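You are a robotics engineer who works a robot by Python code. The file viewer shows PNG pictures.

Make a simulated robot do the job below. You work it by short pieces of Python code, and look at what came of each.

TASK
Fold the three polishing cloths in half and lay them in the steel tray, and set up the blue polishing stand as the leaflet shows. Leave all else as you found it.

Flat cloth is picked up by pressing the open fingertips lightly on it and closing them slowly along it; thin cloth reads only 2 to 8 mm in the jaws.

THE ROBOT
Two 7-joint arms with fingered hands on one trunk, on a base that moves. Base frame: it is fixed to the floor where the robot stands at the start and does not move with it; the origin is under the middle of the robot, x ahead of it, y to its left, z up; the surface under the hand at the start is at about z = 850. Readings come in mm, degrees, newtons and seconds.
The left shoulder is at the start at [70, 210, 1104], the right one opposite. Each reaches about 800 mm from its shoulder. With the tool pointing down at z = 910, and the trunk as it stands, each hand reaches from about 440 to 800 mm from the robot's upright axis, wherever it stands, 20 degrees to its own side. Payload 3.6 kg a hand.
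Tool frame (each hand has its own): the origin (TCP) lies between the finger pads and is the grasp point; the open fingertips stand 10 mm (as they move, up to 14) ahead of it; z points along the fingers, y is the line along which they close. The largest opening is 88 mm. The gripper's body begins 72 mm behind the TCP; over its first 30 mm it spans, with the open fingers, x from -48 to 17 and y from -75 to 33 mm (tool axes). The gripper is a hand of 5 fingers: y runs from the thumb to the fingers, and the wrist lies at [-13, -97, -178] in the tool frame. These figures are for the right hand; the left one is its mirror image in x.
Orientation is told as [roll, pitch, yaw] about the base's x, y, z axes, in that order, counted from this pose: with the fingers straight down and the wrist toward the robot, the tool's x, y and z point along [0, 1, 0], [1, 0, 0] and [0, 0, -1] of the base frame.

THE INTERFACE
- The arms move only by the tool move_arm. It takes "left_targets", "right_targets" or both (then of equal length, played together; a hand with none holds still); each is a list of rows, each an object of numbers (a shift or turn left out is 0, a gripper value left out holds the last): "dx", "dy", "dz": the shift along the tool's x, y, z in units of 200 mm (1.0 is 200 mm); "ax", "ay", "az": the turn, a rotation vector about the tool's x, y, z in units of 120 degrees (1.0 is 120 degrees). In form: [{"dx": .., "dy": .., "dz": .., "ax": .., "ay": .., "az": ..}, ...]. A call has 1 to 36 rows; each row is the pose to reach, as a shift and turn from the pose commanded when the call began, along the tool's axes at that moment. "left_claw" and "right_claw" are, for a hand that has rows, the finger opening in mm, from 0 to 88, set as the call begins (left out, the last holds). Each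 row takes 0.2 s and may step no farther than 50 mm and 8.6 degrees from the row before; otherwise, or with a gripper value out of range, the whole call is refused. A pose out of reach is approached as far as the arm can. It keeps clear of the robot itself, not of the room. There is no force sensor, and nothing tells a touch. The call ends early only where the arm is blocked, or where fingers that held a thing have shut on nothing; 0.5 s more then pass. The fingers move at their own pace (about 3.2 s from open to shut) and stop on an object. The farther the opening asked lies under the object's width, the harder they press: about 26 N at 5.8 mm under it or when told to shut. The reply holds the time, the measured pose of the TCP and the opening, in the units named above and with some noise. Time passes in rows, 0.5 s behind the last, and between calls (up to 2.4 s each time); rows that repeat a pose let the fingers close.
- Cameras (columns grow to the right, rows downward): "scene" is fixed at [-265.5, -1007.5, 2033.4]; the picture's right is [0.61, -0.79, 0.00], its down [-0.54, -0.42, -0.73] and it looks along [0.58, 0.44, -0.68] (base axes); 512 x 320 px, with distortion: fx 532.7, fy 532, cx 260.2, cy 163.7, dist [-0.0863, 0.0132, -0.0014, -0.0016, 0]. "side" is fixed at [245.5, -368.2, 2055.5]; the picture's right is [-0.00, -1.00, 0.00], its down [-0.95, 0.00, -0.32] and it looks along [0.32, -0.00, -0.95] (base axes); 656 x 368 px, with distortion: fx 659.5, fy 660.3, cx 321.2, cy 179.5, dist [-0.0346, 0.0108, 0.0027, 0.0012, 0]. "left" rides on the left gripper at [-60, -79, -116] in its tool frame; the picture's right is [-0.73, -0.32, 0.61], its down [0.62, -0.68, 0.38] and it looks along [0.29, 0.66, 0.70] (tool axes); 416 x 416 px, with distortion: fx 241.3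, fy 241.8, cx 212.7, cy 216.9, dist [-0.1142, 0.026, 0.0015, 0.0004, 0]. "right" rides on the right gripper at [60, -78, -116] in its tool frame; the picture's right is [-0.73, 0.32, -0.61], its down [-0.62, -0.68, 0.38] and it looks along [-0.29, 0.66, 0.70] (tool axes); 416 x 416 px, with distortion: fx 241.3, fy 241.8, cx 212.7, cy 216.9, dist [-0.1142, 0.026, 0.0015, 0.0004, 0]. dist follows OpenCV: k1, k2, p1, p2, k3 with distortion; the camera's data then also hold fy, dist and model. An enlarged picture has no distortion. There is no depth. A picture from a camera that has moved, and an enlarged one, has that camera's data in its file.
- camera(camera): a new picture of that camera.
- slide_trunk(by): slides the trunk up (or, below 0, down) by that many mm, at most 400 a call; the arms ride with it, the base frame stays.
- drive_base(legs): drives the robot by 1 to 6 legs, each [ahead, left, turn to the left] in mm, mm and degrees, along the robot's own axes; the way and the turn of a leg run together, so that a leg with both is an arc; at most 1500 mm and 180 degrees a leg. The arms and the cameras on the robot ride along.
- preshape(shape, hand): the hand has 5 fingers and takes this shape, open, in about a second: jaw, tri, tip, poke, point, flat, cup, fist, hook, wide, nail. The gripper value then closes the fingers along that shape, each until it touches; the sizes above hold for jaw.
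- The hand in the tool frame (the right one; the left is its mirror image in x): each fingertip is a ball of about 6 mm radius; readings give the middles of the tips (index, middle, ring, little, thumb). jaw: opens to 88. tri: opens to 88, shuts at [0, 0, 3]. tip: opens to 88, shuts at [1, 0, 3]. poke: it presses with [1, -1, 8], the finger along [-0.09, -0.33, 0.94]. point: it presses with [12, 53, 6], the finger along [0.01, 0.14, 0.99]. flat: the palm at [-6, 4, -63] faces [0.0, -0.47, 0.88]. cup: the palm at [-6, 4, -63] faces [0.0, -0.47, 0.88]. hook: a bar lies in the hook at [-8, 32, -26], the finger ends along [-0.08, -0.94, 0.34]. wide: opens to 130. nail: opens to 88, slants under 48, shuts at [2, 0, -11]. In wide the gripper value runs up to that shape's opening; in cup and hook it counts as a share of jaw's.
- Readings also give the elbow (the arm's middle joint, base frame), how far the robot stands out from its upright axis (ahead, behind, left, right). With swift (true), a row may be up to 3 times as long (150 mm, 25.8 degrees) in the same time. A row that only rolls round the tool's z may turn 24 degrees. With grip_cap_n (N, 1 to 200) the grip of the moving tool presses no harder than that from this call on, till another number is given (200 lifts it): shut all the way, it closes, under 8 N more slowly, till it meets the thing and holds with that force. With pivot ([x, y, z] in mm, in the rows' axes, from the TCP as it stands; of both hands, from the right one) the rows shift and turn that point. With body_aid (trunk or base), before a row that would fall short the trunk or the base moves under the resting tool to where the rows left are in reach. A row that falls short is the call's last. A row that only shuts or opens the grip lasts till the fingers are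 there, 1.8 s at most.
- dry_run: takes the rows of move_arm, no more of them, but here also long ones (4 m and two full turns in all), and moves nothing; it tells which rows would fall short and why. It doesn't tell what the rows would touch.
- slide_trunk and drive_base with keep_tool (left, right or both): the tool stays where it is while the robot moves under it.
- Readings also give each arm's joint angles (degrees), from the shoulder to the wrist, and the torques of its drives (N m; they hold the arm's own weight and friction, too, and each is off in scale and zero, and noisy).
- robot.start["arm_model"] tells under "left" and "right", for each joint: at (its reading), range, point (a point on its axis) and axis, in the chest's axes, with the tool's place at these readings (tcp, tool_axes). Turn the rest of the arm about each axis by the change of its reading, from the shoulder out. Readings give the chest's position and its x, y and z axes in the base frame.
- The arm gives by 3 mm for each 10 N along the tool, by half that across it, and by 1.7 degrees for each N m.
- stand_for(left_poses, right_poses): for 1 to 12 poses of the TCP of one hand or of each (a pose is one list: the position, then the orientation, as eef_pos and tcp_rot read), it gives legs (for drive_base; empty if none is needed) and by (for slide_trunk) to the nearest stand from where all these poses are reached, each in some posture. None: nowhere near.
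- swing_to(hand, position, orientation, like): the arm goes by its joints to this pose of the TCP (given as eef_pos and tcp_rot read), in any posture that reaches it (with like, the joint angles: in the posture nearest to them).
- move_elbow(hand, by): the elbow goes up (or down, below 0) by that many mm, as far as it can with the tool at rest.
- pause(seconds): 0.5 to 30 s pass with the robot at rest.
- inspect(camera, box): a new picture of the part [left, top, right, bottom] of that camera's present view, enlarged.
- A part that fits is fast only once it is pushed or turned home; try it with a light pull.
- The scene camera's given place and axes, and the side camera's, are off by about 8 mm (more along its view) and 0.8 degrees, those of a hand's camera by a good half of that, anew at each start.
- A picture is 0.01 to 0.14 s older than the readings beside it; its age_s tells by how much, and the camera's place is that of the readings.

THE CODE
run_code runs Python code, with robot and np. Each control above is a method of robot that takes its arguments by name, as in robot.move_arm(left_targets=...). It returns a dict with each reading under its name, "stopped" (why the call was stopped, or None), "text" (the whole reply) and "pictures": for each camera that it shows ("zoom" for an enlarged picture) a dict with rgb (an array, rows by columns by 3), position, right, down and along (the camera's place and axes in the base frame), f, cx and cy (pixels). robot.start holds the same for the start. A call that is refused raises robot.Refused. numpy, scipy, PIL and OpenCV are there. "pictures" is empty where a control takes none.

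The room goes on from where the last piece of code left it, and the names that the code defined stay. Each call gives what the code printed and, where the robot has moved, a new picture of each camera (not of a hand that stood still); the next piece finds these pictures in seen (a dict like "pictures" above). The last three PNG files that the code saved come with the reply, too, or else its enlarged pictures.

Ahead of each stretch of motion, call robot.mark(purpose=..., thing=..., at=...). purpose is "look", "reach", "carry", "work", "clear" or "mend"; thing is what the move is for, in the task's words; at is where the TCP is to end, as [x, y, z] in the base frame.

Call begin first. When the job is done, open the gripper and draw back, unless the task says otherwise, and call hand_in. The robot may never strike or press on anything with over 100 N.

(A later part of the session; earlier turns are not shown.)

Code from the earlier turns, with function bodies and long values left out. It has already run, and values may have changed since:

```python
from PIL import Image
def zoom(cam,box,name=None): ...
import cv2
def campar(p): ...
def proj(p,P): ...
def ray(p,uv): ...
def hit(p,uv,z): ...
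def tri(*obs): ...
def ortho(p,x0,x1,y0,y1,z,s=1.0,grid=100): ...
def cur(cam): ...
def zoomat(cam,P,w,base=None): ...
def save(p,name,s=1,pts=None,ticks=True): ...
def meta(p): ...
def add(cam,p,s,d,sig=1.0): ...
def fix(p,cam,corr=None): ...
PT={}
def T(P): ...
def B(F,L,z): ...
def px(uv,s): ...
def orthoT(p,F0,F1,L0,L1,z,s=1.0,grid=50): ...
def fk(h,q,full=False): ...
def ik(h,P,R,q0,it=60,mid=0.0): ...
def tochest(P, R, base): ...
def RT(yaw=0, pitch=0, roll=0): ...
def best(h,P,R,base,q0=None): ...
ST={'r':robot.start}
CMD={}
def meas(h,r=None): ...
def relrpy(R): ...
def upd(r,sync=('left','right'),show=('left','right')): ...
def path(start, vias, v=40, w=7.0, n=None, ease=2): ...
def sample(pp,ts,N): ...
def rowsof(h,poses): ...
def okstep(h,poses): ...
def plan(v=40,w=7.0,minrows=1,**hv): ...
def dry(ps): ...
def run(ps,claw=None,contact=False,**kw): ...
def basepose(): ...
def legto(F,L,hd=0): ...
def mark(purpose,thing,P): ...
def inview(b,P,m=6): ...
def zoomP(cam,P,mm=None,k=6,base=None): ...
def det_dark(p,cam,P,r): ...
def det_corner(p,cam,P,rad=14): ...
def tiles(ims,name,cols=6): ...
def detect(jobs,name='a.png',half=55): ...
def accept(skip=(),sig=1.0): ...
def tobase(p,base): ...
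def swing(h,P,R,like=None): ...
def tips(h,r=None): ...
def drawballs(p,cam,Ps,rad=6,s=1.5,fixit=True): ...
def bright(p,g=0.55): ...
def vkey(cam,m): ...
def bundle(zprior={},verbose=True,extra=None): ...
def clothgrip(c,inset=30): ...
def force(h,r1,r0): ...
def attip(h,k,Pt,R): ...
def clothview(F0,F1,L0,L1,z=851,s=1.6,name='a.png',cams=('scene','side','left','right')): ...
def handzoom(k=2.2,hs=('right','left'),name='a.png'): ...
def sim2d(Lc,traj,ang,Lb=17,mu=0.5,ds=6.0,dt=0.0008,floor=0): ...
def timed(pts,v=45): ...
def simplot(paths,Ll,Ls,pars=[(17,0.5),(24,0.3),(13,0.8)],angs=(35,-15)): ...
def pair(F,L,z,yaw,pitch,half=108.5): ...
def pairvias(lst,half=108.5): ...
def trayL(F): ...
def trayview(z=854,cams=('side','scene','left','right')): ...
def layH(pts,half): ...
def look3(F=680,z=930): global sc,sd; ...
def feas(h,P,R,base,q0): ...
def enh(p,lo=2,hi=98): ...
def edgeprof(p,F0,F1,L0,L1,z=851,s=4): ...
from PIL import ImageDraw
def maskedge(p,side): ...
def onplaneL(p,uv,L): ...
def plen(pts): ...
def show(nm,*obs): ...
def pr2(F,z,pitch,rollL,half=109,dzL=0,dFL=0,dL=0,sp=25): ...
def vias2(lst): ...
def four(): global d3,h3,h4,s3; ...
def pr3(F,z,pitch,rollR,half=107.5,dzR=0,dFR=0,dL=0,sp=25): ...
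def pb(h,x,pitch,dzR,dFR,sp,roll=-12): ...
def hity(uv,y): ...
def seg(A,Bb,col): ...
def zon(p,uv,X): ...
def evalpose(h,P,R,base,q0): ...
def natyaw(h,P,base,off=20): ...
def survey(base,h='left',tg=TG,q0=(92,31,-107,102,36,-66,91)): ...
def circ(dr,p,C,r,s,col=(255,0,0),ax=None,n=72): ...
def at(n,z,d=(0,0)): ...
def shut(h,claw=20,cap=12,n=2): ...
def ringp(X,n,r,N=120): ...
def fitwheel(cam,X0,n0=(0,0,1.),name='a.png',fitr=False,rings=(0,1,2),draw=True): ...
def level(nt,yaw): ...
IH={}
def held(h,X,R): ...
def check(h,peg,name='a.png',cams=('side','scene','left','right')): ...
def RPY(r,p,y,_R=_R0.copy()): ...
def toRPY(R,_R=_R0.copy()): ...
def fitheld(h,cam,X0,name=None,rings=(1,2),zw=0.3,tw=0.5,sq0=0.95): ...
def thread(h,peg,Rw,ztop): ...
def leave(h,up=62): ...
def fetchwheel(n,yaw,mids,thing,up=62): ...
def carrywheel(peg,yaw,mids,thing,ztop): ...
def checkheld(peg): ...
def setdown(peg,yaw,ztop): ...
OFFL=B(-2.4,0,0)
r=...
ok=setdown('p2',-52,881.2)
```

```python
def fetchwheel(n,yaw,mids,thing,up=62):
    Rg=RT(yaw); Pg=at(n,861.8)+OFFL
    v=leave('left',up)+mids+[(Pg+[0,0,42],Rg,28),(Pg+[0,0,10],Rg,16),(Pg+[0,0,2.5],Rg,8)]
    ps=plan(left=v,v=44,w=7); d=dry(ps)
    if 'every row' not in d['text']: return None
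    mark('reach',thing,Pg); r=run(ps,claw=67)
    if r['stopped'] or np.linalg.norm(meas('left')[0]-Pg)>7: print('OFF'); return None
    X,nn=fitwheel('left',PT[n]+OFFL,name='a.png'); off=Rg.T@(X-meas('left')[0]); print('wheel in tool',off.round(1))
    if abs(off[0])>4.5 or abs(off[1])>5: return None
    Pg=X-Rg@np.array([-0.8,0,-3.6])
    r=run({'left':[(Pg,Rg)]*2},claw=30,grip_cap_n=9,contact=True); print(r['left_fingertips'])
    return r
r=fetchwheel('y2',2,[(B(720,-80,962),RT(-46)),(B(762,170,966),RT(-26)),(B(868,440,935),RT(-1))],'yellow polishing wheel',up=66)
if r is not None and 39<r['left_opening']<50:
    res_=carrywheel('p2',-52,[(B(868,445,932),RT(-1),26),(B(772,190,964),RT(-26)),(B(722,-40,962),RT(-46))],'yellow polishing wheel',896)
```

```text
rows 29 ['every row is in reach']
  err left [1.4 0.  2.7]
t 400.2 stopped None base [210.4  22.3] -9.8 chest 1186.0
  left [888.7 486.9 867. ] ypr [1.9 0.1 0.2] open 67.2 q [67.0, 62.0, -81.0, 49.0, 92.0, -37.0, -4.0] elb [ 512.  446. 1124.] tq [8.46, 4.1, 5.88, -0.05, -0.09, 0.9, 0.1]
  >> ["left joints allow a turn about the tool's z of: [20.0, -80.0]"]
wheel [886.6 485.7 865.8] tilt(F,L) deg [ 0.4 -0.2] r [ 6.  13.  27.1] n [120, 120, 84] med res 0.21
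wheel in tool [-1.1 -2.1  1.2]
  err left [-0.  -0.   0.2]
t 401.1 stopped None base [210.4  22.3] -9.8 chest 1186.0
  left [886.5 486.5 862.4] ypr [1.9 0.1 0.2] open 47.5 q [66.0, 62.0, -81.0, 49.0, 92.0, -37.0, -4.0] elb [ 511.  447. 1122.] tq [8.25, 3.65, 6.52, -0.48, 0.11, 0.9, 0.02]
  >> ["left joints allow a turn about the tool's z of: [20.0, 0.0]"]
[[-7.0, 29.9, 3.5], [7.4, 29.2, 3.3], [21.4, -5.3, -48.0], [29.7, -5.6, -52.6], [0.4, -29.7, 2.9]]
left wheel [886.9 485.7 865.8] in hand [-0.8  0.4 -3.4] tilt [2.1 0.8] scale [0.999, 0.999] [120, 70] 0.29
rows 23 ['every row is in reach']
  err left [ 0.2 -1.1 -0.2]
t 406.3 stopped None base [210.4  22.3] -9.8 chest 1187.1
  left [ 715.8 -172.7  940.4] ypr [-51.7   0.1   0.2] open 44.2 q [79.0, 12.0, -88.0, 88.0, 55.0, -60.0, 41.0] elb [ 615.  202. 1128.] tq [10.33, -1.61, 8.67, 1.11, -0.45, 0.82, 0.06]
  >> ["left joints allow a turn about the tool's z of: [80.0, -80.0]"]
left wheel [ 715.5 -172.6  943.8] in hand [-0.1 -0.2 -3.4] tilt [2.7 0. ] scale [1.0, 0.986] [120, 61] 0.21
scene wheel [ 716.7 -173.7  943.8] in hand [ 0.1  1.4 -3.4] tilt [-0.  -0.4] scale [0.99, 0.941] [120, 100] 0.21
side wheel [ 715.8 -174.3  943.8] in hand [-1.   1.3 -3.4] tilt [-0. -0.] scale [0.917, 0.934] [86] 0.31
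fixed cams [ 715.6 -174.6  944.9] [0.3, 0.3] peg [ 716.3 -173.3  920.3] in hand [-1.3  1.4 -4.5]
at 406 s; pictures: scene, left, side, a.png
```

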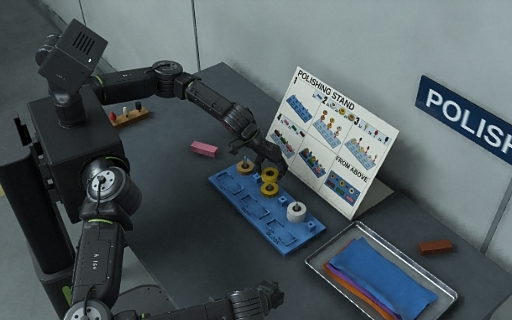

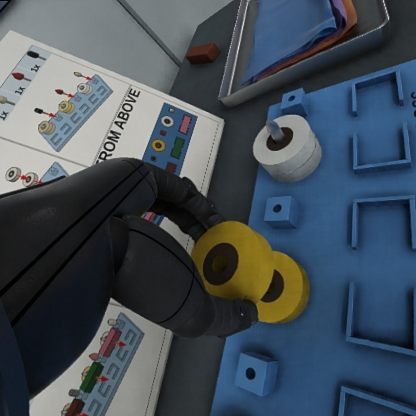

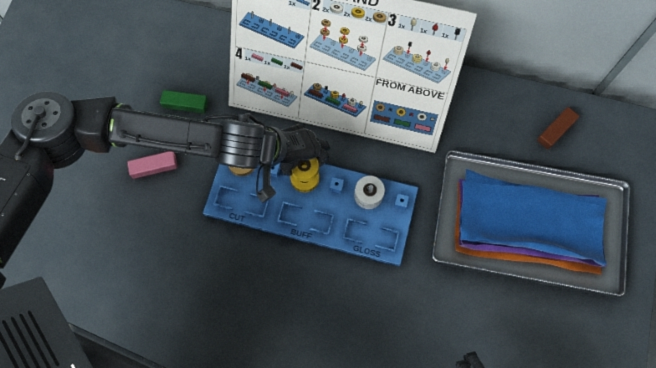

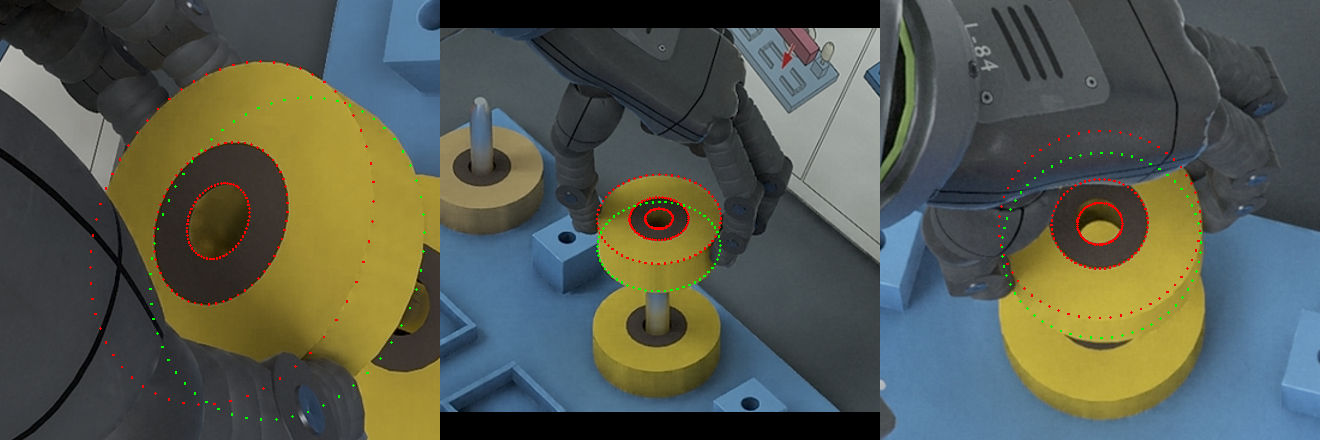

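```python
IH['left']=(np.array([-0.2,1.4,-3.6]),np.array([0,0,-1.]))
ok=setdown('p2',-52,896); print(ok)
for yaw in (-20,0,20,40):
    Rg=RT(yaw); Pg=at('t1',861.8)+OFFL
    v=leave('left',46)+[(B(700,-70,962),RT(-45)),(B(560,200,985),RT(-45+(yaw+45)*0.55)),(B(425,415,950),RT(yaw-3)),(Pg+[0,0,42],Rg,28),(Pg+[0,0,10],Rg,16),(Pg,Rg,8)]
    print(yaw); d=dry(plan(left=v,v=44,w=7))
```

```text
err left [-0.4 -0.   1.3]
t 408.2 stopped None base [210.4  22.3] -9.8 chest 1187.1
  left [ 715.2 -172.1  893.7] ypr [-52.2  -0.   -0.3] open 43.5 q [74.0, 11.0, -90.0, 86.0, 52.0, -55.0, 40.0] elb [ 609.  201. 1101.] tq [9.47, -2.58, 7.17, 1.32, -0.18, 0.62, 0.06]
  >> ["left joints allow a turn about the tool's z of: [80.0, -90.0]"]
force [0.7 1.3 2.5]
scene wheel [ 716.2 -173.5  897.3] in hand [-0.1  1.7 -3.6] tilt [0.7 0.2] scale [1.001, 0.935] [89] 0.23
True
-20
rows 29 ['left hand would fall short: row 13, 14, 15, 16, 17, 18, 19, 20, 21, 22, 23, 24, 25, 26, 27, 28, 29 (row 13: joint 4 at its end (1 is at the shoulder); short by 5.0 mm and 0.0 degrees; another posture of the arm reaches the last pose; with body_aid the robot looks for a place from which the rows are in reach)']
0
rows 29 ['left hand would fall short: row 13, 14, 15, 16, 17, 18, 19, 20, 21, 22, 23, 24, 25, 26, 27, 28, 29 (row 13: joint 4 at its end (1 is at the shoulder); short by 11.0 mm and 1.0 degrees; another posture of the arm reaches the last pose; with body_aid the robot looks for a place from which the rows are in reach)']
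20
rows 29 ['left hand would fall short: row 13, 14, 15, 16, 17, 18, 19, 20, 21, 22, 23, 24, 25, 26, 27, 28, 29 (row 13: joint 4 at its end (1 is at the shoulder); short by 16.0 mm and 2.0 degrees; another posture of the arm reaches the last pose; with body_aid the robot looks for a place from which the rows are in reach)']
40
rows 29 ['left hand would fall short: row 13, 14, 15, 16, 17, 18, 19, 20, 21, 22, 23, 24, 25, 26, 27, 28, 29 (row 13: joint 4 at its end (1 is at the shoulder); short by 18.0 mm and 3.0 degrees; the last pose is in reach with the trunk moved by 50.0 mm; with body_aid the robot looks for a place from which the rows are in reach)']
at 408 s; pictures: scene, left, side, b.png
```

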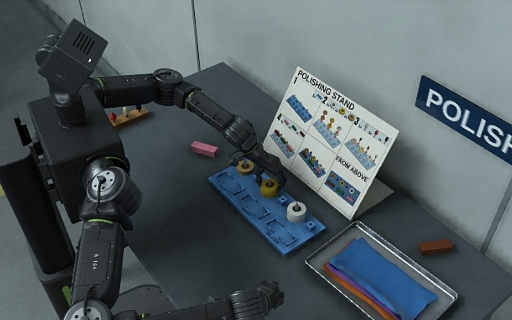

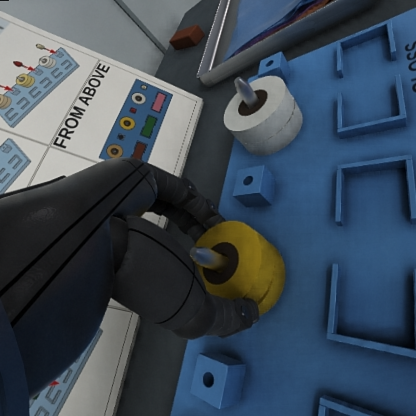

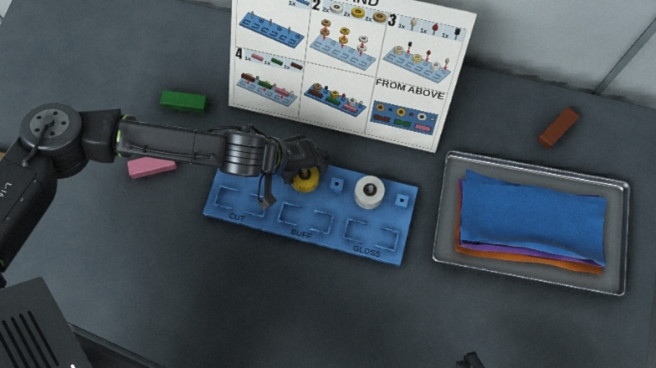

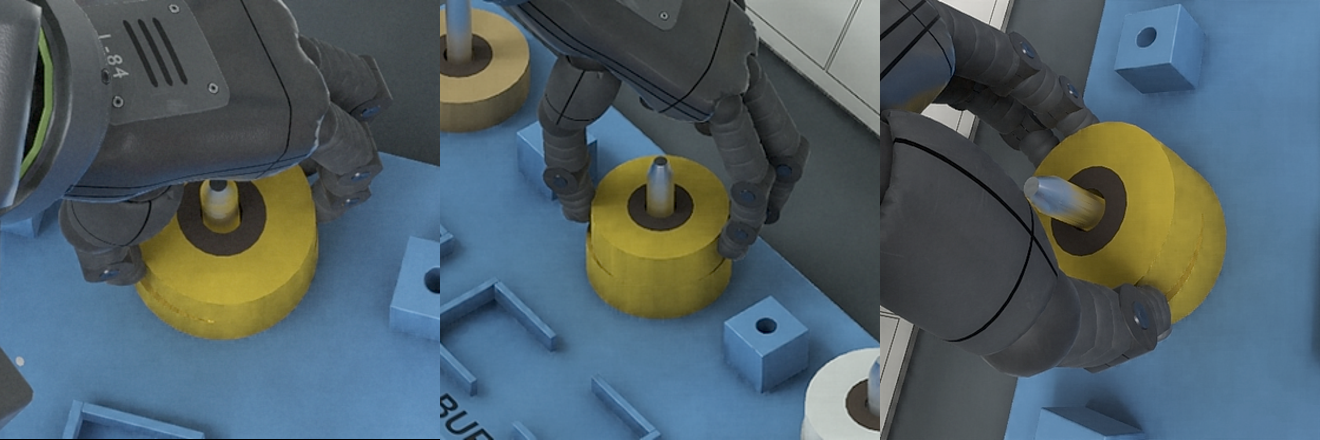

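```python
for yaw in (-30,-15,0):
    Rg=RT(yaw); Pg=at('t1',861.8)+OFFL
    mids=[(B(703,-70,958),RT(-47)),(B(655,210,965),RT(-38+(yaw+30)*0.3)),(B(545,420,962),RT(-32+(yaw+30)*0.7)),(B(425,458,940),RT(yaw))]
    v=leave('left',46)+mids+[(Pg+[0,0,42],Rg,28),(Pg+[0,0,10],Rg,16),(Pg,Rg,8)]
    ps=plan(left=v,v=44,w=7)
    print(yaw); d=dry(ps)
    q=np.array(ST['r']['left_joint angles']); base=(210.4,22.3,-9.8,1187)
    for i,(P,R) in enumerate(ps['left']):
        p_,r_=tochest(P,R,base); q,e=ik('left',p_,r_,q,it=14,mid=4)
        if i%4==0 or i==len(ps['left'])-1: print('  ',T(P).round(0),q.round(0).astype(int).tolist(),round(e,1))
```

```text
-30
rows 30 ['every row is in reach']
   [ 716. -172.  893.] [73, 11, -89, 84, 51, -56, 40] 0.0
   [ 716. -172.  937.] [77, 11, -86, 87, 55, -60, 39] 0.0
   [696. -22. 960.] [80, 39, -87, 116, 55, -63, 48] 0.0
   [672. 135. 964.] [76, 71, -84, 132, 60, -57, 38] 0.0
   [628. 291. 965.] [66, 104, -79, 135, 79, -40, 10] 0.0
   [544. 421. 962.] [68, 130, -91, 129, 113, -35, -38] 0.0
   [411. 456. 924.] [58, 147, -109, 129, 148, -28, -91] 0.0
   [405. 455. 865.] [74, 145, -121, 125, 127, -29, -80] 0.0
   [405. 455. 862.] [76, 146, -122, 125, 125, -30, -79] 0.0
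-15
rows 30 ['every row is in reach']
   [ 716. -172.  893.] [73, 11, -89, 84, 51, -56, 40] 0.0
   [ 716. -172.  937.] [77, 11, -86, 87, 55, -60, 39] 0.0
   [696. -22. 960.] [80, 39, -87, 116, 54, -64, 49] 0.0
   [672. 135. 964.] [76, 70, -85, 133, 57, -58, 43] 0.0
   [628. 291. 965.] [65, 104, -79, 137, 71, -42, 22] 0.0
   [544. 421. 962.] [62, 132, -89, 133, 102, -27, -19] 0.0
   [411. 456. 924.] [51, 147, -110, 134, 164, -14, -95] 3.5
   [405. 455. 865.] [68, 145, -124, 130, 129, -13, -71] 0.0
   [405. 455. 862.] [69, 145, -124, 129, 125, -14, -67] 0.0
0
rows 30 ['left hand would fall short: row 24, 25 (row 24: joint 2 at its end (1 is at the shoulder); short by 23.0 mm and 1.0 degrees; another posture of the arm reaches the last pose; with body_aid the robot looks for a place from which the rows are in reach)']
   [ 716. -172.  893.] [73, 11, -89, 84, 51, -56, 40] 0.0
   [ 716. -172.  937.] [77, 11, -86, 87, 55, -60, 39] 0.0
   [696. -22. 960.] [80, 39, -87, 116, 54, -64, 49] 0.0
   [672. 135. 964.] [76, 70, -85, 134, 55, -60, 47] 0.0
   [628. 291. 965.] [65, 104, -79, 139, 64, -44, 34] 0.0
   [544. 421. 962.] [55, 133, -86, 137, 82, -21, 10] 0.0
   [411. 456. 924.] [36, 145, -110, 139, 84, 14, -1] 0.0
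   [405. 455. 865.] [28, 129, -115, 134, 102, 30, -20] 0.0
   [405. 455. 862.] [24, 127, -114, 134, 102, 33, -19] 0.0
at 408 s; pictures: scene, side
```

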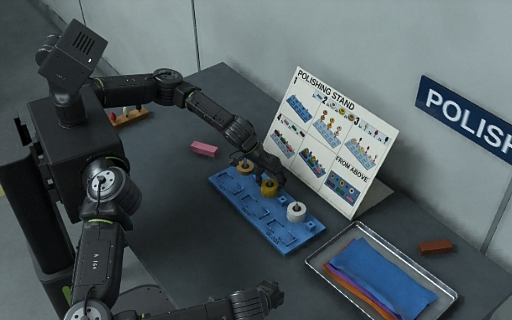

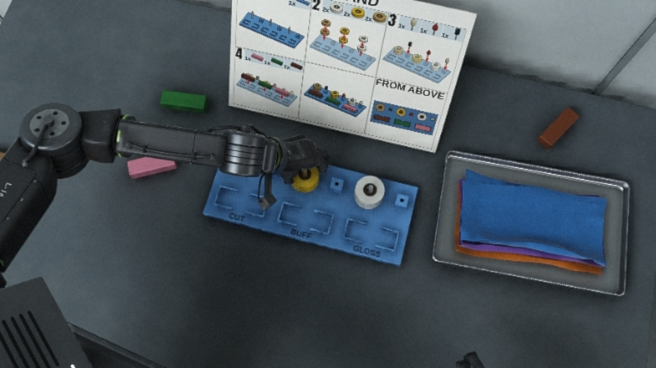

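```python
yaw=-30
mids=[(B(703,-70,958),RT(-47)),(B(655,210,965),RT(-38)),(B(545,420,964),RT(-32)),(B(425,458,942),RT(yaw))]
OFFL=B(-2.6,-0.6,0)
r=fetchwheel('t1',yaw,mids,'tan polishing wheel',up=46)
if r is not None:
    p=zoomP('left',at('kc',895),k=2.5); save(bright(p,0.7),'b.png',2)
```

```text
rows 30 ['every row is in reach']
  err left [3.  2.5 0.2]
t 416.2 stopped None base [210.4  22.3] -9.8 chest 1186.2
  left [407.5 456.4 864.5] ypr [-30.3  -0.   -0.3] open 68.6 q [65.0, 140.0, -120.0, 124.0, 145.0, -24.0, -95.0] elb [ 148.  466. 1265.] tq [-2.43, 2.6, 5.62, 0.29, 0.3, 0.0, 0.04]
  >> ["left joints allow a turn about the tool's z of: [210.0, -60.0]"]
wheel [405.3 452.1 866.4] tilt(F,L) deg [ 0.3 -0.1] r [ 6.  13.  27.1] n [114, 120, 90] med res 0.2
wheel in tool [-4.9  0.2 -1.9]
at 416 s; pictures: scene, left, side, a.png
```

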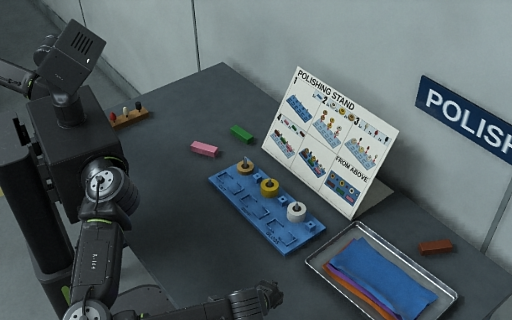

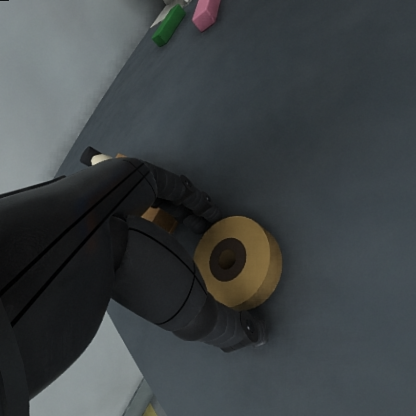

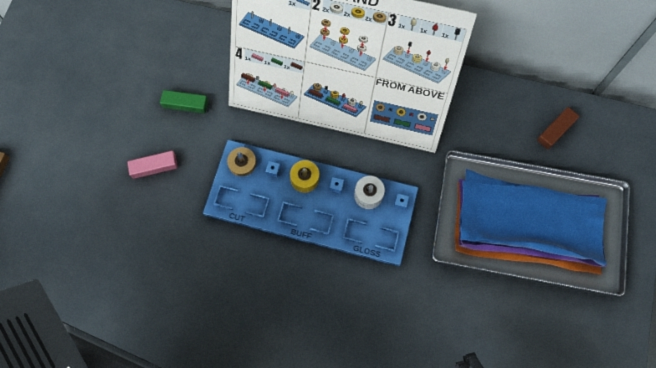

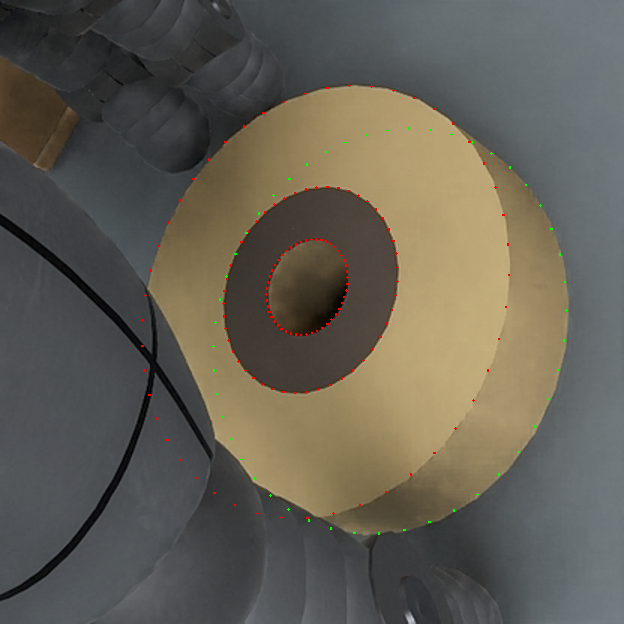

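```python
Rg=RT(-30); Pg=B(405.3,452.1,866.0)-Rg@np.array([-0.8,0,-3.6])
r=run({'left':[(Pg,Rg)]*3},claw=30,grip_cap_n=9,contact=True); print(r['left_fingertips'])
if 39<r['left_opening']<50:
    res_=carrywheel('p1',-45,[(B(420,458,942),RT(-30),24),(B(545,420,968),RT(-32)),(B(655,220,968),RT(-38)),(B(702,50,962),RT(-43))],'tan polishing wheel',896)
```

```text
err left [-0.2  0.2  0. ]
t 417.4 stopped None base [210.4  22.3] -9.8 chest 1186.2
  left [405.5 453.  862.4] ypr [-29.8   0.1   0.3] open 45.1 q [65.0, 140.0, -121.0, 125.0, 144.0, -22.0, -95.0] elb [ 146.  465. 1265.] tq [-2.92, 3.15, 5.46, 0.36, 0.2, 0.08, 0.02]
  >> ["left joints allow a turn about the tool's z of: [210.0, -60.0]"]
[[-6.5, 28.3, 3.2], [7.0, 28.0, 3.2], [21.0, -5.7, -48.8], [31.0, -7.2, -53.6], [-1.4, -29.4, 3.1]]
left wheel [405.4 450.9 866. ] in hand [-1.8  0.9 -3.6] tilt [1.6 0.8] scale [1.005, 0.988] [120, 75] 0.31
rows 25 ['left hand would fall short: row 17, 18, 19, 20, 21, 22, 23, 24, 25 (row 17: joint 2, 5 at its end (1 is at the shoulder); short by 31.0 mm and 1.0 degrees; another posture of the arm reaches the last pose; with body_aid the robot looks for a place from which the rows are in reach)']
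at 417 s; pictures: scene, left, side, 1426_zoom.png
```

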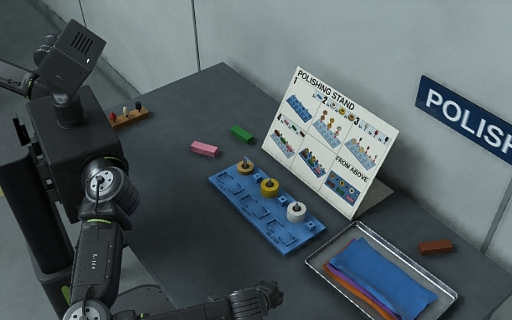

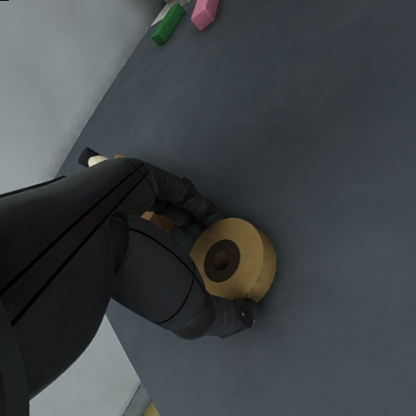

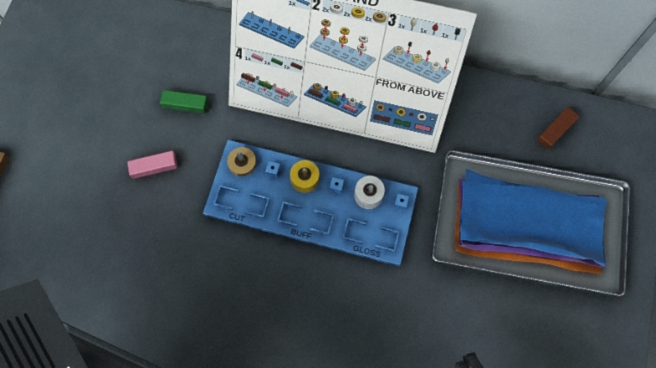

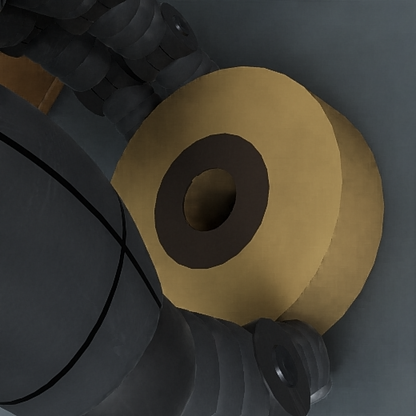

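```python
def quiet(ps):
    r=robot.dry_run(**{h+'_targets':rowsof(h,p) for h,p in ps.items()})
    t=[l for l in r['text'].split('\n') if 'fingertips' not in l][0]
    return ('every row' in t),(t if 'every row' in t else t[t.find('(row'):t.find('(row')+110])
Pc,Rc=CMD['left']; out=[]
for y1,y2,y3 in [(-30,-32,-38),(-22,-12,-25),(-20,0,-15),(-38,-45,-50),(-25,-20,-30),(-15,10,0)]:
    for L2,F3,z in [(420,655,960),(460,700,950),(400,690,945)]:
        Rw=RT(-45); Ph=held('left',at('p1',944),Rw)
        mids=[(B(420,458,938),RT(y1),24),(B(555,L2,max(z,952)),RT(y2)),(B(F3,230,z),RT(y3)),(B(708,50,958),RT(-41))]
        v=[(Pc+[0,0,22],Rc,11)]+mids+[(Ph+B(-3,26,8),Rw,34),(Ph,Rw,14)]
        ps=plan(left=v,v=44,w=7); print((y1,y2,y3),(L2,F3,z),len(ps['left']),quiet(ps))
```

```text
(-30, -32, -38) (420, 655, 960) 25 (False, '(row 17: joint 2, 5 at its end (1 is at the shoulder); short by 31.0 mm and 0.0 degrees; another posture of th')
(-30, -32, -38) (460, 700, 950) 25 (False, '(row 22: joint 1, 2 at its end (1 is at the shoulder); short by 17.0 mm and 1.0 degrees; another posture of th')
(-30, -32, -38) (400, 690, 945) 25 (False, '(row 17: joint 2, 5 at its end (1 is at the shoulder); short by 20.0 mm and 0.0 degrees; another posture of th')
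(-22, -12, -25) (420, 655, 960) 25 (False, '(row 15: joint 2, 5 at its end (1 is at the shoulder); short by 11.0 mm and 1.0 degrees; another posture of th')
(-22, -12, -25) (460, 700, 950) 25 (False, '(row 16: joint 2, 5 at its end (1 is at the shoulder); short by 21.0 mm and 1.0 degrees; another posture of th')
(-22, -12, -25) (400, 690, 945) 25 (False, '(row 16: joint 2, 5 at its end (1 is at the shoulder); short by 36.0 mm and 3.0 degrees; another posture of th')
(-20, 0, -15) (420, 655, 960) 25 (False, '(row 6: joint 2, 5 at its end (1 is at the shoulder); short by 9.0 mm and 3.0 degrees; another posture of the ')
(-20, 0, -15) (460, 700, 950) 25 (False, '(row 15: joint 2, 5 at its end (1 is at the shoulder); short by 46.0 mm and 3.0 degrees; another posture of th')
(-20, 0, -15) (400, 690, 945) 25 (False, '(row 14: joint 2, 5 at its end (1 is at the shoulder); short by 41.0 mm and 3.0 degrees; another posture of th')
(-38, -45, -50) (420, 655, 960) 25 (True, 'every row is in reach')
(-38, -45, -50) (460, 700, 950) 25 (True, 'every row is in reach')
(-38, -45, -50) (400, 690, 945) 25 (True, 'every row is in reach')
(-25, -20, -30) (420, 655, 960) 25 (False, '(row 16: joint 2, 5 at its end (1 is at the shoulder); short by 21.0 mm and 1.0 degrees; another posture of th')
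(-25, -20, -30) (460, 700, 950) 25 (False, '(row 17: joint 2, 5 at its end (1 is at the shoulder); short by 33.0 mm and 2.0 degrees; another posture of th')
(-25, -20, -30) (400, 690, 945) 25 (False, '(row 16: joint 2, 5 at its end (1 is at the shoulder); short by 9.0 mm and 0.0 degrees; another posture of the')
(-15, 10, 0) (420, 655, 960) 26 (False, '(row 5: joint 2, 5 at its end (1 is at the shoulder); short by 9.0 mm and 3.0 degrees; another posture of the ')
(-15, 10, 0) (460, 700, 950) 28 (False, '(row 5: joint 2, 5 at its end (1 is at the shoulder); short by 8.0 mm and 2.0 degrees; another posture of the ')
(-15, 10, 0) (400, 690, 945) 26 (False, '(row 5: joint 2, 5 at its end (1 is at the shoulder); short by 11.0 mm and 4.0 degrees; another posture of the')
at 417 s; pictures: scene, side
```

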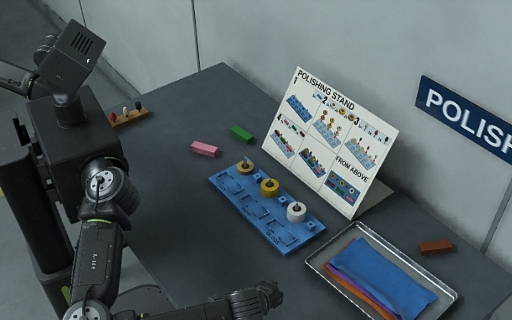

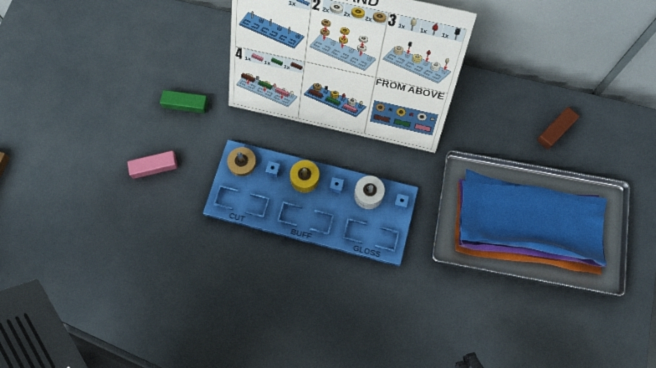

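```python
res_=carrywheel('p1',-48,[(B(420,458,942),RT(-40),24),(B(550,420,966),RT(-49)),(B(660,230,966),RT(-52)),(B(706,50,960),RT(-49))],'tan polishing wheel',896)
```

```text
left wheel [405.4 450.9 866. ] in hand [-1.8  1.  -3.6] tilt [1.8 0.9] scale [1.004, 0.991] [120, 76] 0.28
rows 25 ['every row is in reach']
  err left [-0.  -0.5 -1.7]
t 423.9 stopped None base [210.4  22.3] -9.8 chest 1187.0
  left [719.6 -45.6 938.7] ypr [-48.   -0.2   0. ] open 43.0 q [61.0, 31.0, -68.0, 108.0, 50.0, -71.0, 32.0] elb [ 580.  312. 1065.] tq [9.05, -0.26, 8.17, 1.91, -0.34, 0.67, 0.04]
  >> ["left joints allow a turn about the tool's z of: [100.0, -120.0]"]
left wheel [717.7 -46.5 942.4] in hand [-2.1 -0.6 -3.7] tilt [1.5 2. ] scale [1.002, 0.969] [120, 56] 0.2
scene wheel [719.5 -46.7 942.3] in hand [-0.8  0.8 -3.6] tilt [-0.7  0. ] scale [1.005, 0.942] [117, 85] 0.21
side wheel [719.4 -47.2 942.3] in hand [-1.2  1.  -3.6] tilt [-1.6  0. ] scale [1.006, 0.943] [120] 0.12
fixed cams [719.2 -47.3 942.9] [0.0, 0.0] peg [720.1 -47.9 920.3] in hand [-1.5  1.  -4.2]
at 424 s; pictures: scene, left, side, a.png
```

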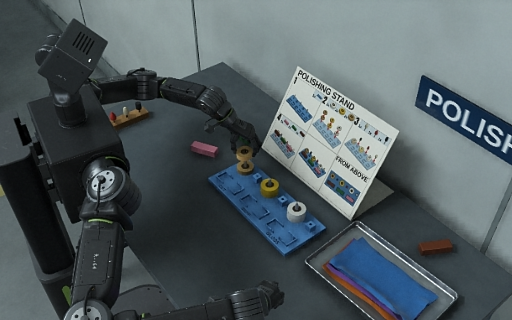

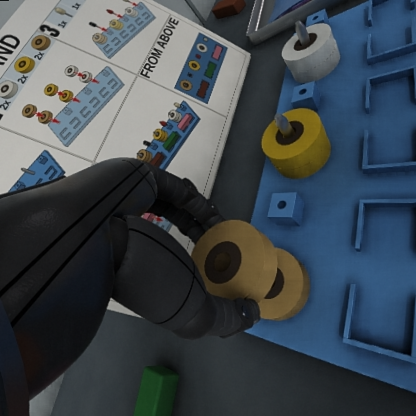

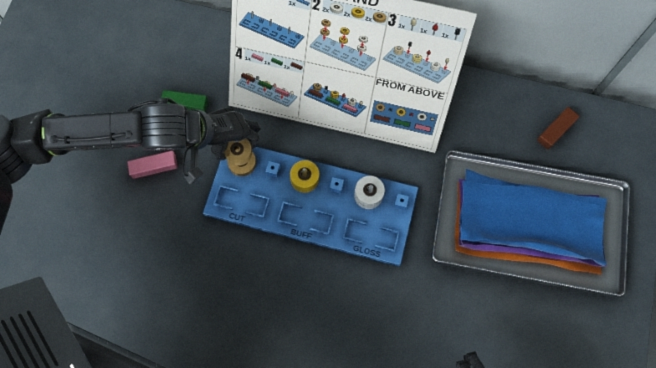

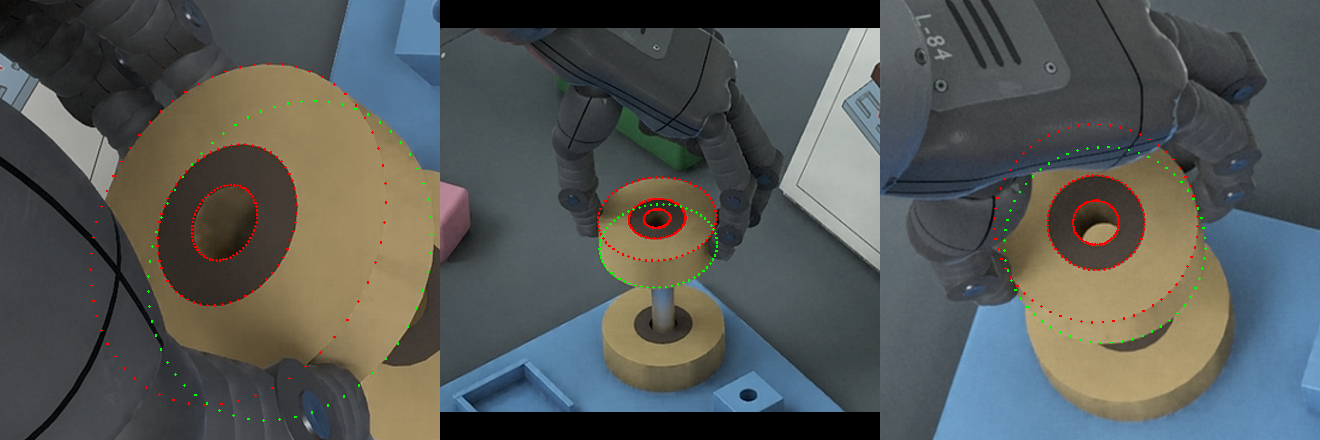

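```python
IH['left']=(np.array([-1.3,1.0,-3.9]),np.array([0,0,-1.]))
ok=setdown('p1',-48,896.2); print(ok)
p=fix(zoomP('scene',at('kc',890),k=6),'scene'); PBS2=p
ims=[]
for n in('kr','kc','kb'):
    # vertical plane through the bob's axis, facing the camera
    C=PT[n]; v=C-p['position']; v[2]=0; v/=np.linalg.norm(v); e=np.array([v[1],-v[0],0])
    s=10; xs=np.arange(-20,20,1/s); zs=np.arange(930,860,-1/s); Z,Xx=np.meshgrid(zs,xs,indexing='ij')
    Pw=np.r_[C[:2],0]+Xx[...,None]*e+Z[...,None]*np.array([0,0,1.]); uv=proj(p,Pw).astype(np.float32)
    im=Image.fromarray(cv2.remap(bright(p,0.7)['rgb'],uv[...,0],uv[...,1],cv2.INTER_CUBIC)); dr=ImageDraw.Draw(im)
    for z in range(865,930,5):
        dr.text((0,(930-z)*s-5),str(z),fill='yellow')
        for x in range(-15,16,5): dr.ellipse([(x+20)*s-1,(930-z)*s-1,(x+20)*s+1,(930-z)*s+1],fill='cyan')
    ims.append(im)
tiles(ims,'c.png',3)
```

```text
err left [-0.1  0.5  0.6]
t 425.6 stopped None base [210.4  22.3] -9.8 chest 1187.0
  left [720.3 -45.7 892.9] ypr [-48.    0.1   0. ] open 43.0 q [57.0, 31.0, -70.0, 105.0, 45.0, -66.0, 31.0] elb [ 570.  313. 1044.] tq [8.73, -0.4, 7.31, 2.13, -0.43, 0.77, 0.05]
  >> ["left joints allow a turn about the tool's z of: [100.0, -130.0]"]
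force [0.6 0.4 0.9]
scene wheel [720.6 -46.1 896.8] in hand [-0.   0.5 -3.9] tilt [-0.6  0.1] scale [1.009, 0.939] [77] 0.18
True
at 426 s; pictures: scene, left, side, b.png, c.png
```

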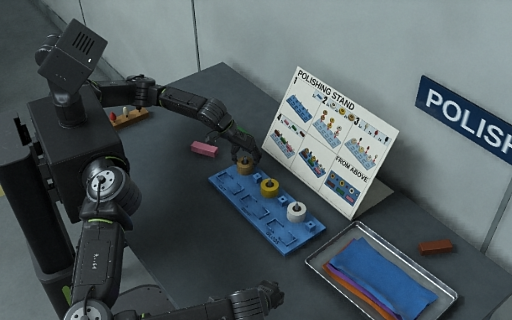

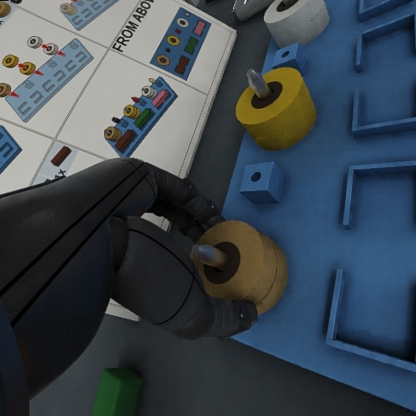

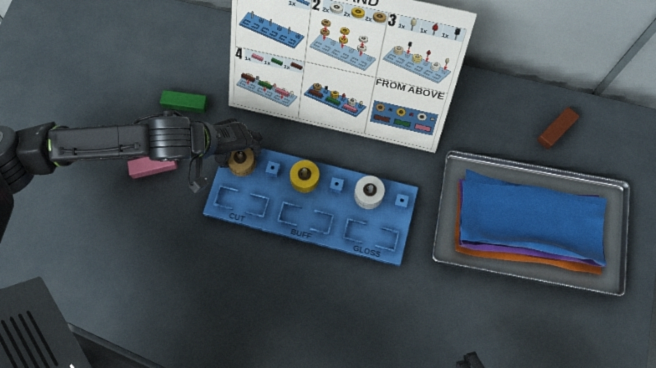

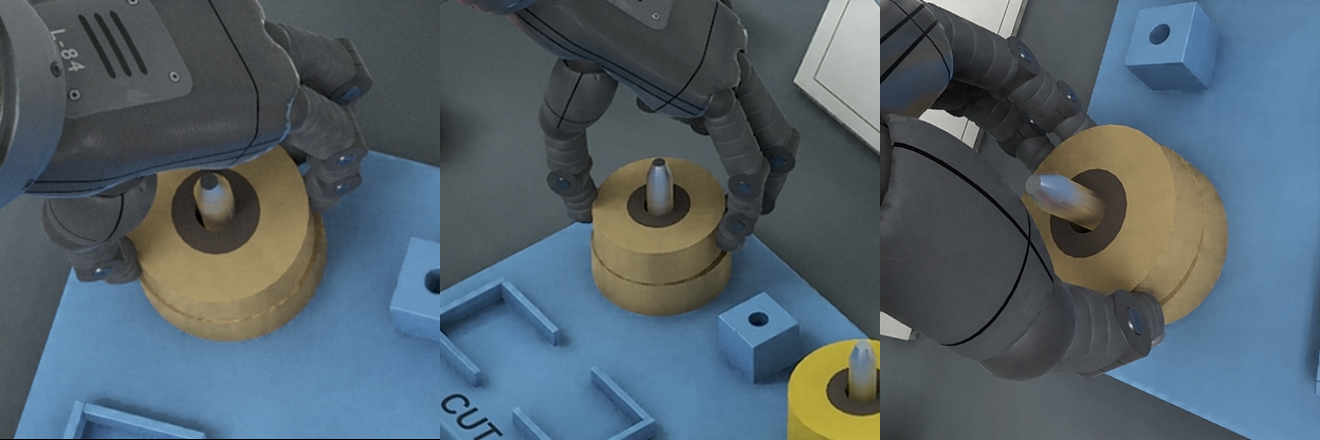

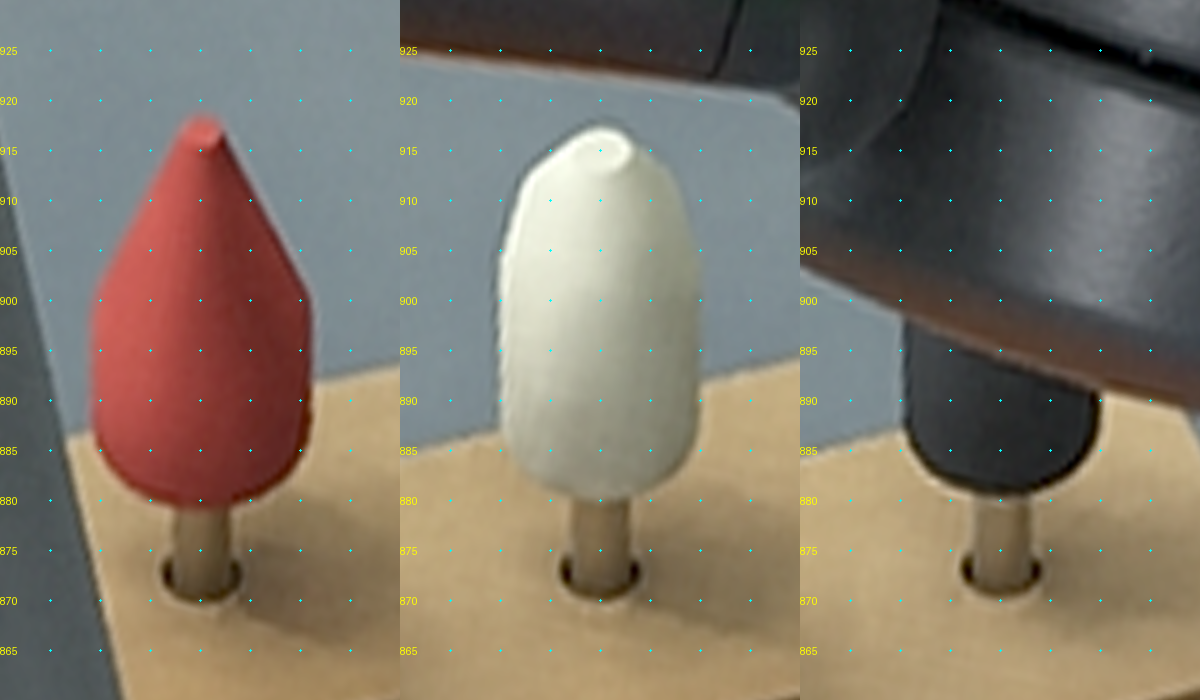

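```python
OFFL=B(-2.5,-0.6,0)
Rb_=RT(-50); Ph=at('kb',928)+OFFL
v=leave('left',46)+[(B(695,50,955),RT(-48)),(B(650,260,965),RT(-49)),(Ph+B(3,-25,22),Rb_,32),(Ph,Rb_,14)]
ps=plan(left=v,v=44,w=7); print(quiet(ps),len(ps['left']))
print([T(x[0]).round(0).tolist() for x in ps['left']])
```

```text
(True, 'every row is in reach') 22
[[720.0, -46.0, 893.0], [720.0, -46.0, 893.0], [720.0, -46.0, 894.0], [720.0, -46.0, 912.0], [720.0, -46.0, 935.0], [716.0, -31.0, 945.0], [704.0, 13.0, 952.0], [693.0, 57.0, 956.0], [685.0, 96.0, 958.0], [676.0, 136.0, 961.0], [668.0, 176.0, 963.0], [660.0, 214.0, 964.0], [653.0, 249.0, 965.0], [644.0, 281.0, 965.0], [635.0, 314.0, 963.0], [625.0, 345.0, 961.0], [617.0, 372.0, 957.0], [611.0, 395.0, 953.0], [608.0, 410.0, 949.0], [607.0, 420.0, 941.0], [606.0, 428.0, 932.0], [605.0, 432.0, 928.0]]
at 426 s; pictures: scene, side
```

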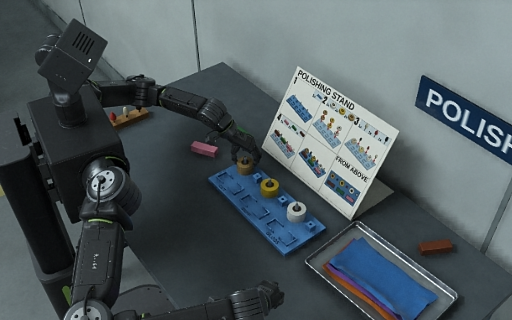

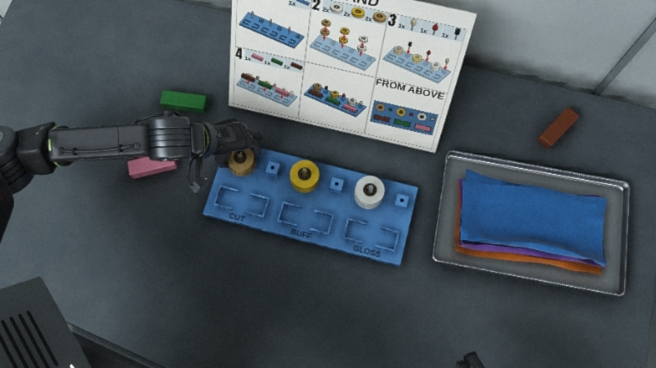

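```python
mark('reach','black polishing bob',at('kb',901))
r=run(ps,claw=64)
def bobdraw(p,C,ax,s,kind,im=None):
    # C: centre of the head's underside; ax: axis upward
    im=im or save(bright(p,0.6),None,s); dr=ImageDraw.Draw(im); ax=np.array(ax,float)
    rad,hc={'kb':(10,24),'kc':(10,17),'kr':(11,9)}[kind]
    circ(dr,p,C,rad,s,ax=ax,n=36); circ(dr,p,C+hc*ax,rad,s,ax=ax,n=36)
    if kind!='kb': circ(dr,p,C+{'kc':27,'kr':28.7}[kind]*ax,{'kc':3,'kr':2}[kind],s,ax=ax,n=12)
    return im
ims=[]
for n in('kb','kc','kr'):
    p=fix(zoomP('left',at(n,890)+OFFL,mm=70),'left'); im=bobdraw(p,at(n,888)+OFFL,[0,0,1],1.4,n); circ(ImageDraw.Draw(im),p,at(n,872.6)+OFFL,4,1.4,(0,255,0),n=20); ims.append(im)
    if n=='kb': PK=p
tiles(ims,'a.png',3)
```

```text
err left [ 0.2  0.7 -0.1]
t 432.0 stopped None base [210.4  22.3] -9.8 chest 1186.6
  left [605.5 432.6 927.9] ypr [-49.7  -0.1   0.1] open 63.8 q [58.0, 112.0, -84.0, 111.0, 131.0, -40.0, -66.0] elb [ 290.  522. 1237.] tq [1.34, 5.05, 7.67, -0.26, 0.23, 0.52, 0.08]
  >> ["left joints allow a turn about the tool's z of: [50.0, -30.0]"]
at 432 s; pictures: scene, left, side, a.png
```

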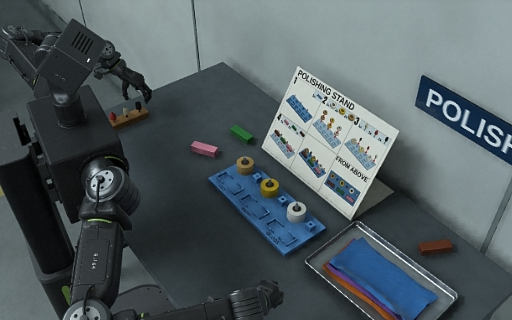

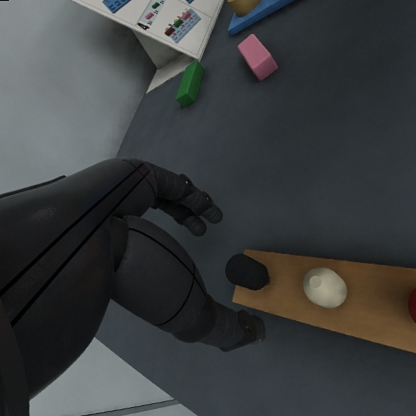

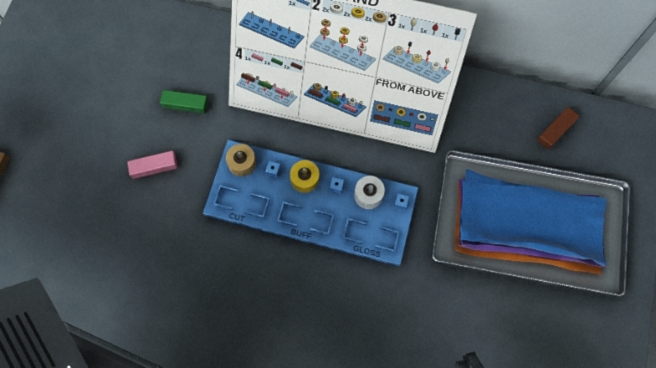

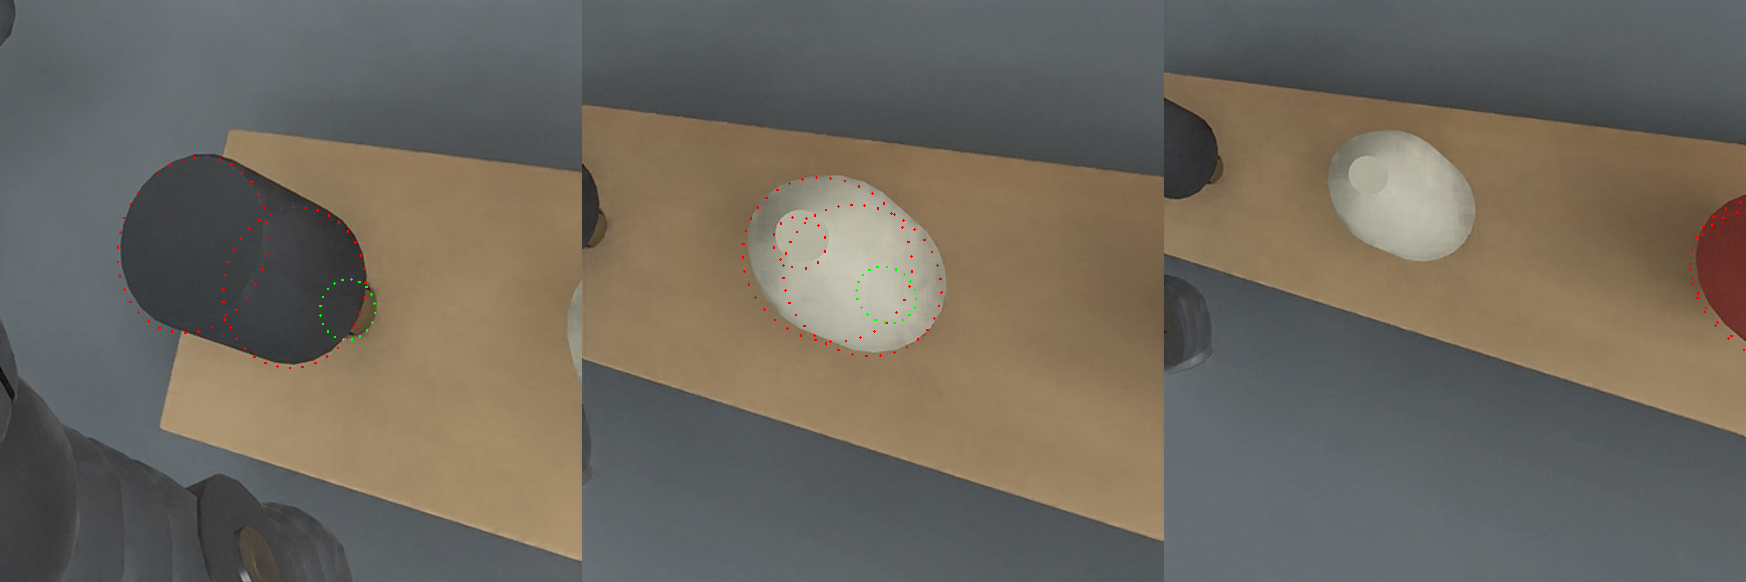

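```python
Pg=at('kb',901)+OFFL+B(0.1,-0.3,0)
r=run(plan(left=[(Pg+[0,0,8],Rb_,9),(Pg,Rb_,5)]),claw=34,contact=True)
r=run({'left':[CMD['left']]*3},claw=0,grip_cap_n=9,contact=True); print(r['left_fingertips'])
ims=[]
for c in('left','scene'):
    p=fix(zoomP(c,at('kb',890)+(OFFL if c=='left' else 0),mm=70),c); s=580/p['rgb'].shape[0]; im=bobdraw(p,at('kb',888)+(OFFL if c=='left' else 0),[0,0,1],s,'kb'); ims.append(im)
tiles(ims,'a.png',2)
```

```text
err left [ 0.5 -0.3  0.2]
t 433.5 stopped None base [210.4  22.3] -9.8 chest 1186.6
  left [605.9 431.3 901.2] ypr [-50.2  -0.1   0.1] open 34.0 q [58.0, 110.0, -88.0, 109.0, 132.0, -37.0, -70.0] elb [ 301.  524. 1228.] tq [2.0, 5.42, 7.6, 0.05, 0.31, 0.38, 0.07]
  >> ["left joints allow a turn about the tool's z of: [60.0, -20.0]"]
  err left [ 0.4 -0.4  0.4]
t 436.0 stopped None base [210.4  22.3] -9.8 chest 1186.6
  left [605.8 431.1 901.4] ypr [-50.2  -0.1   0.1] open 11.1 q [58.0, 110.0, -88.0, 109.0, 132.0, -37.0, -70.0] elb [ 301.  524. 1228.] tq [1.96, 5.64, 7.46, -0.27, 0.29, 0.5, 0.01]
  >> ["left joints allow a turn about the tool's z of: [60.0, -20.0]"]
[[-7.2, 9.7, 3.6], [6.6, 11.7, 2.9], [20.7, -5.4, -52.9], [31.0, -5.2, -58.2], [0.8, -14.9, 3.1]]
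at 436 s; pictures: scene, left, side, a.png
```

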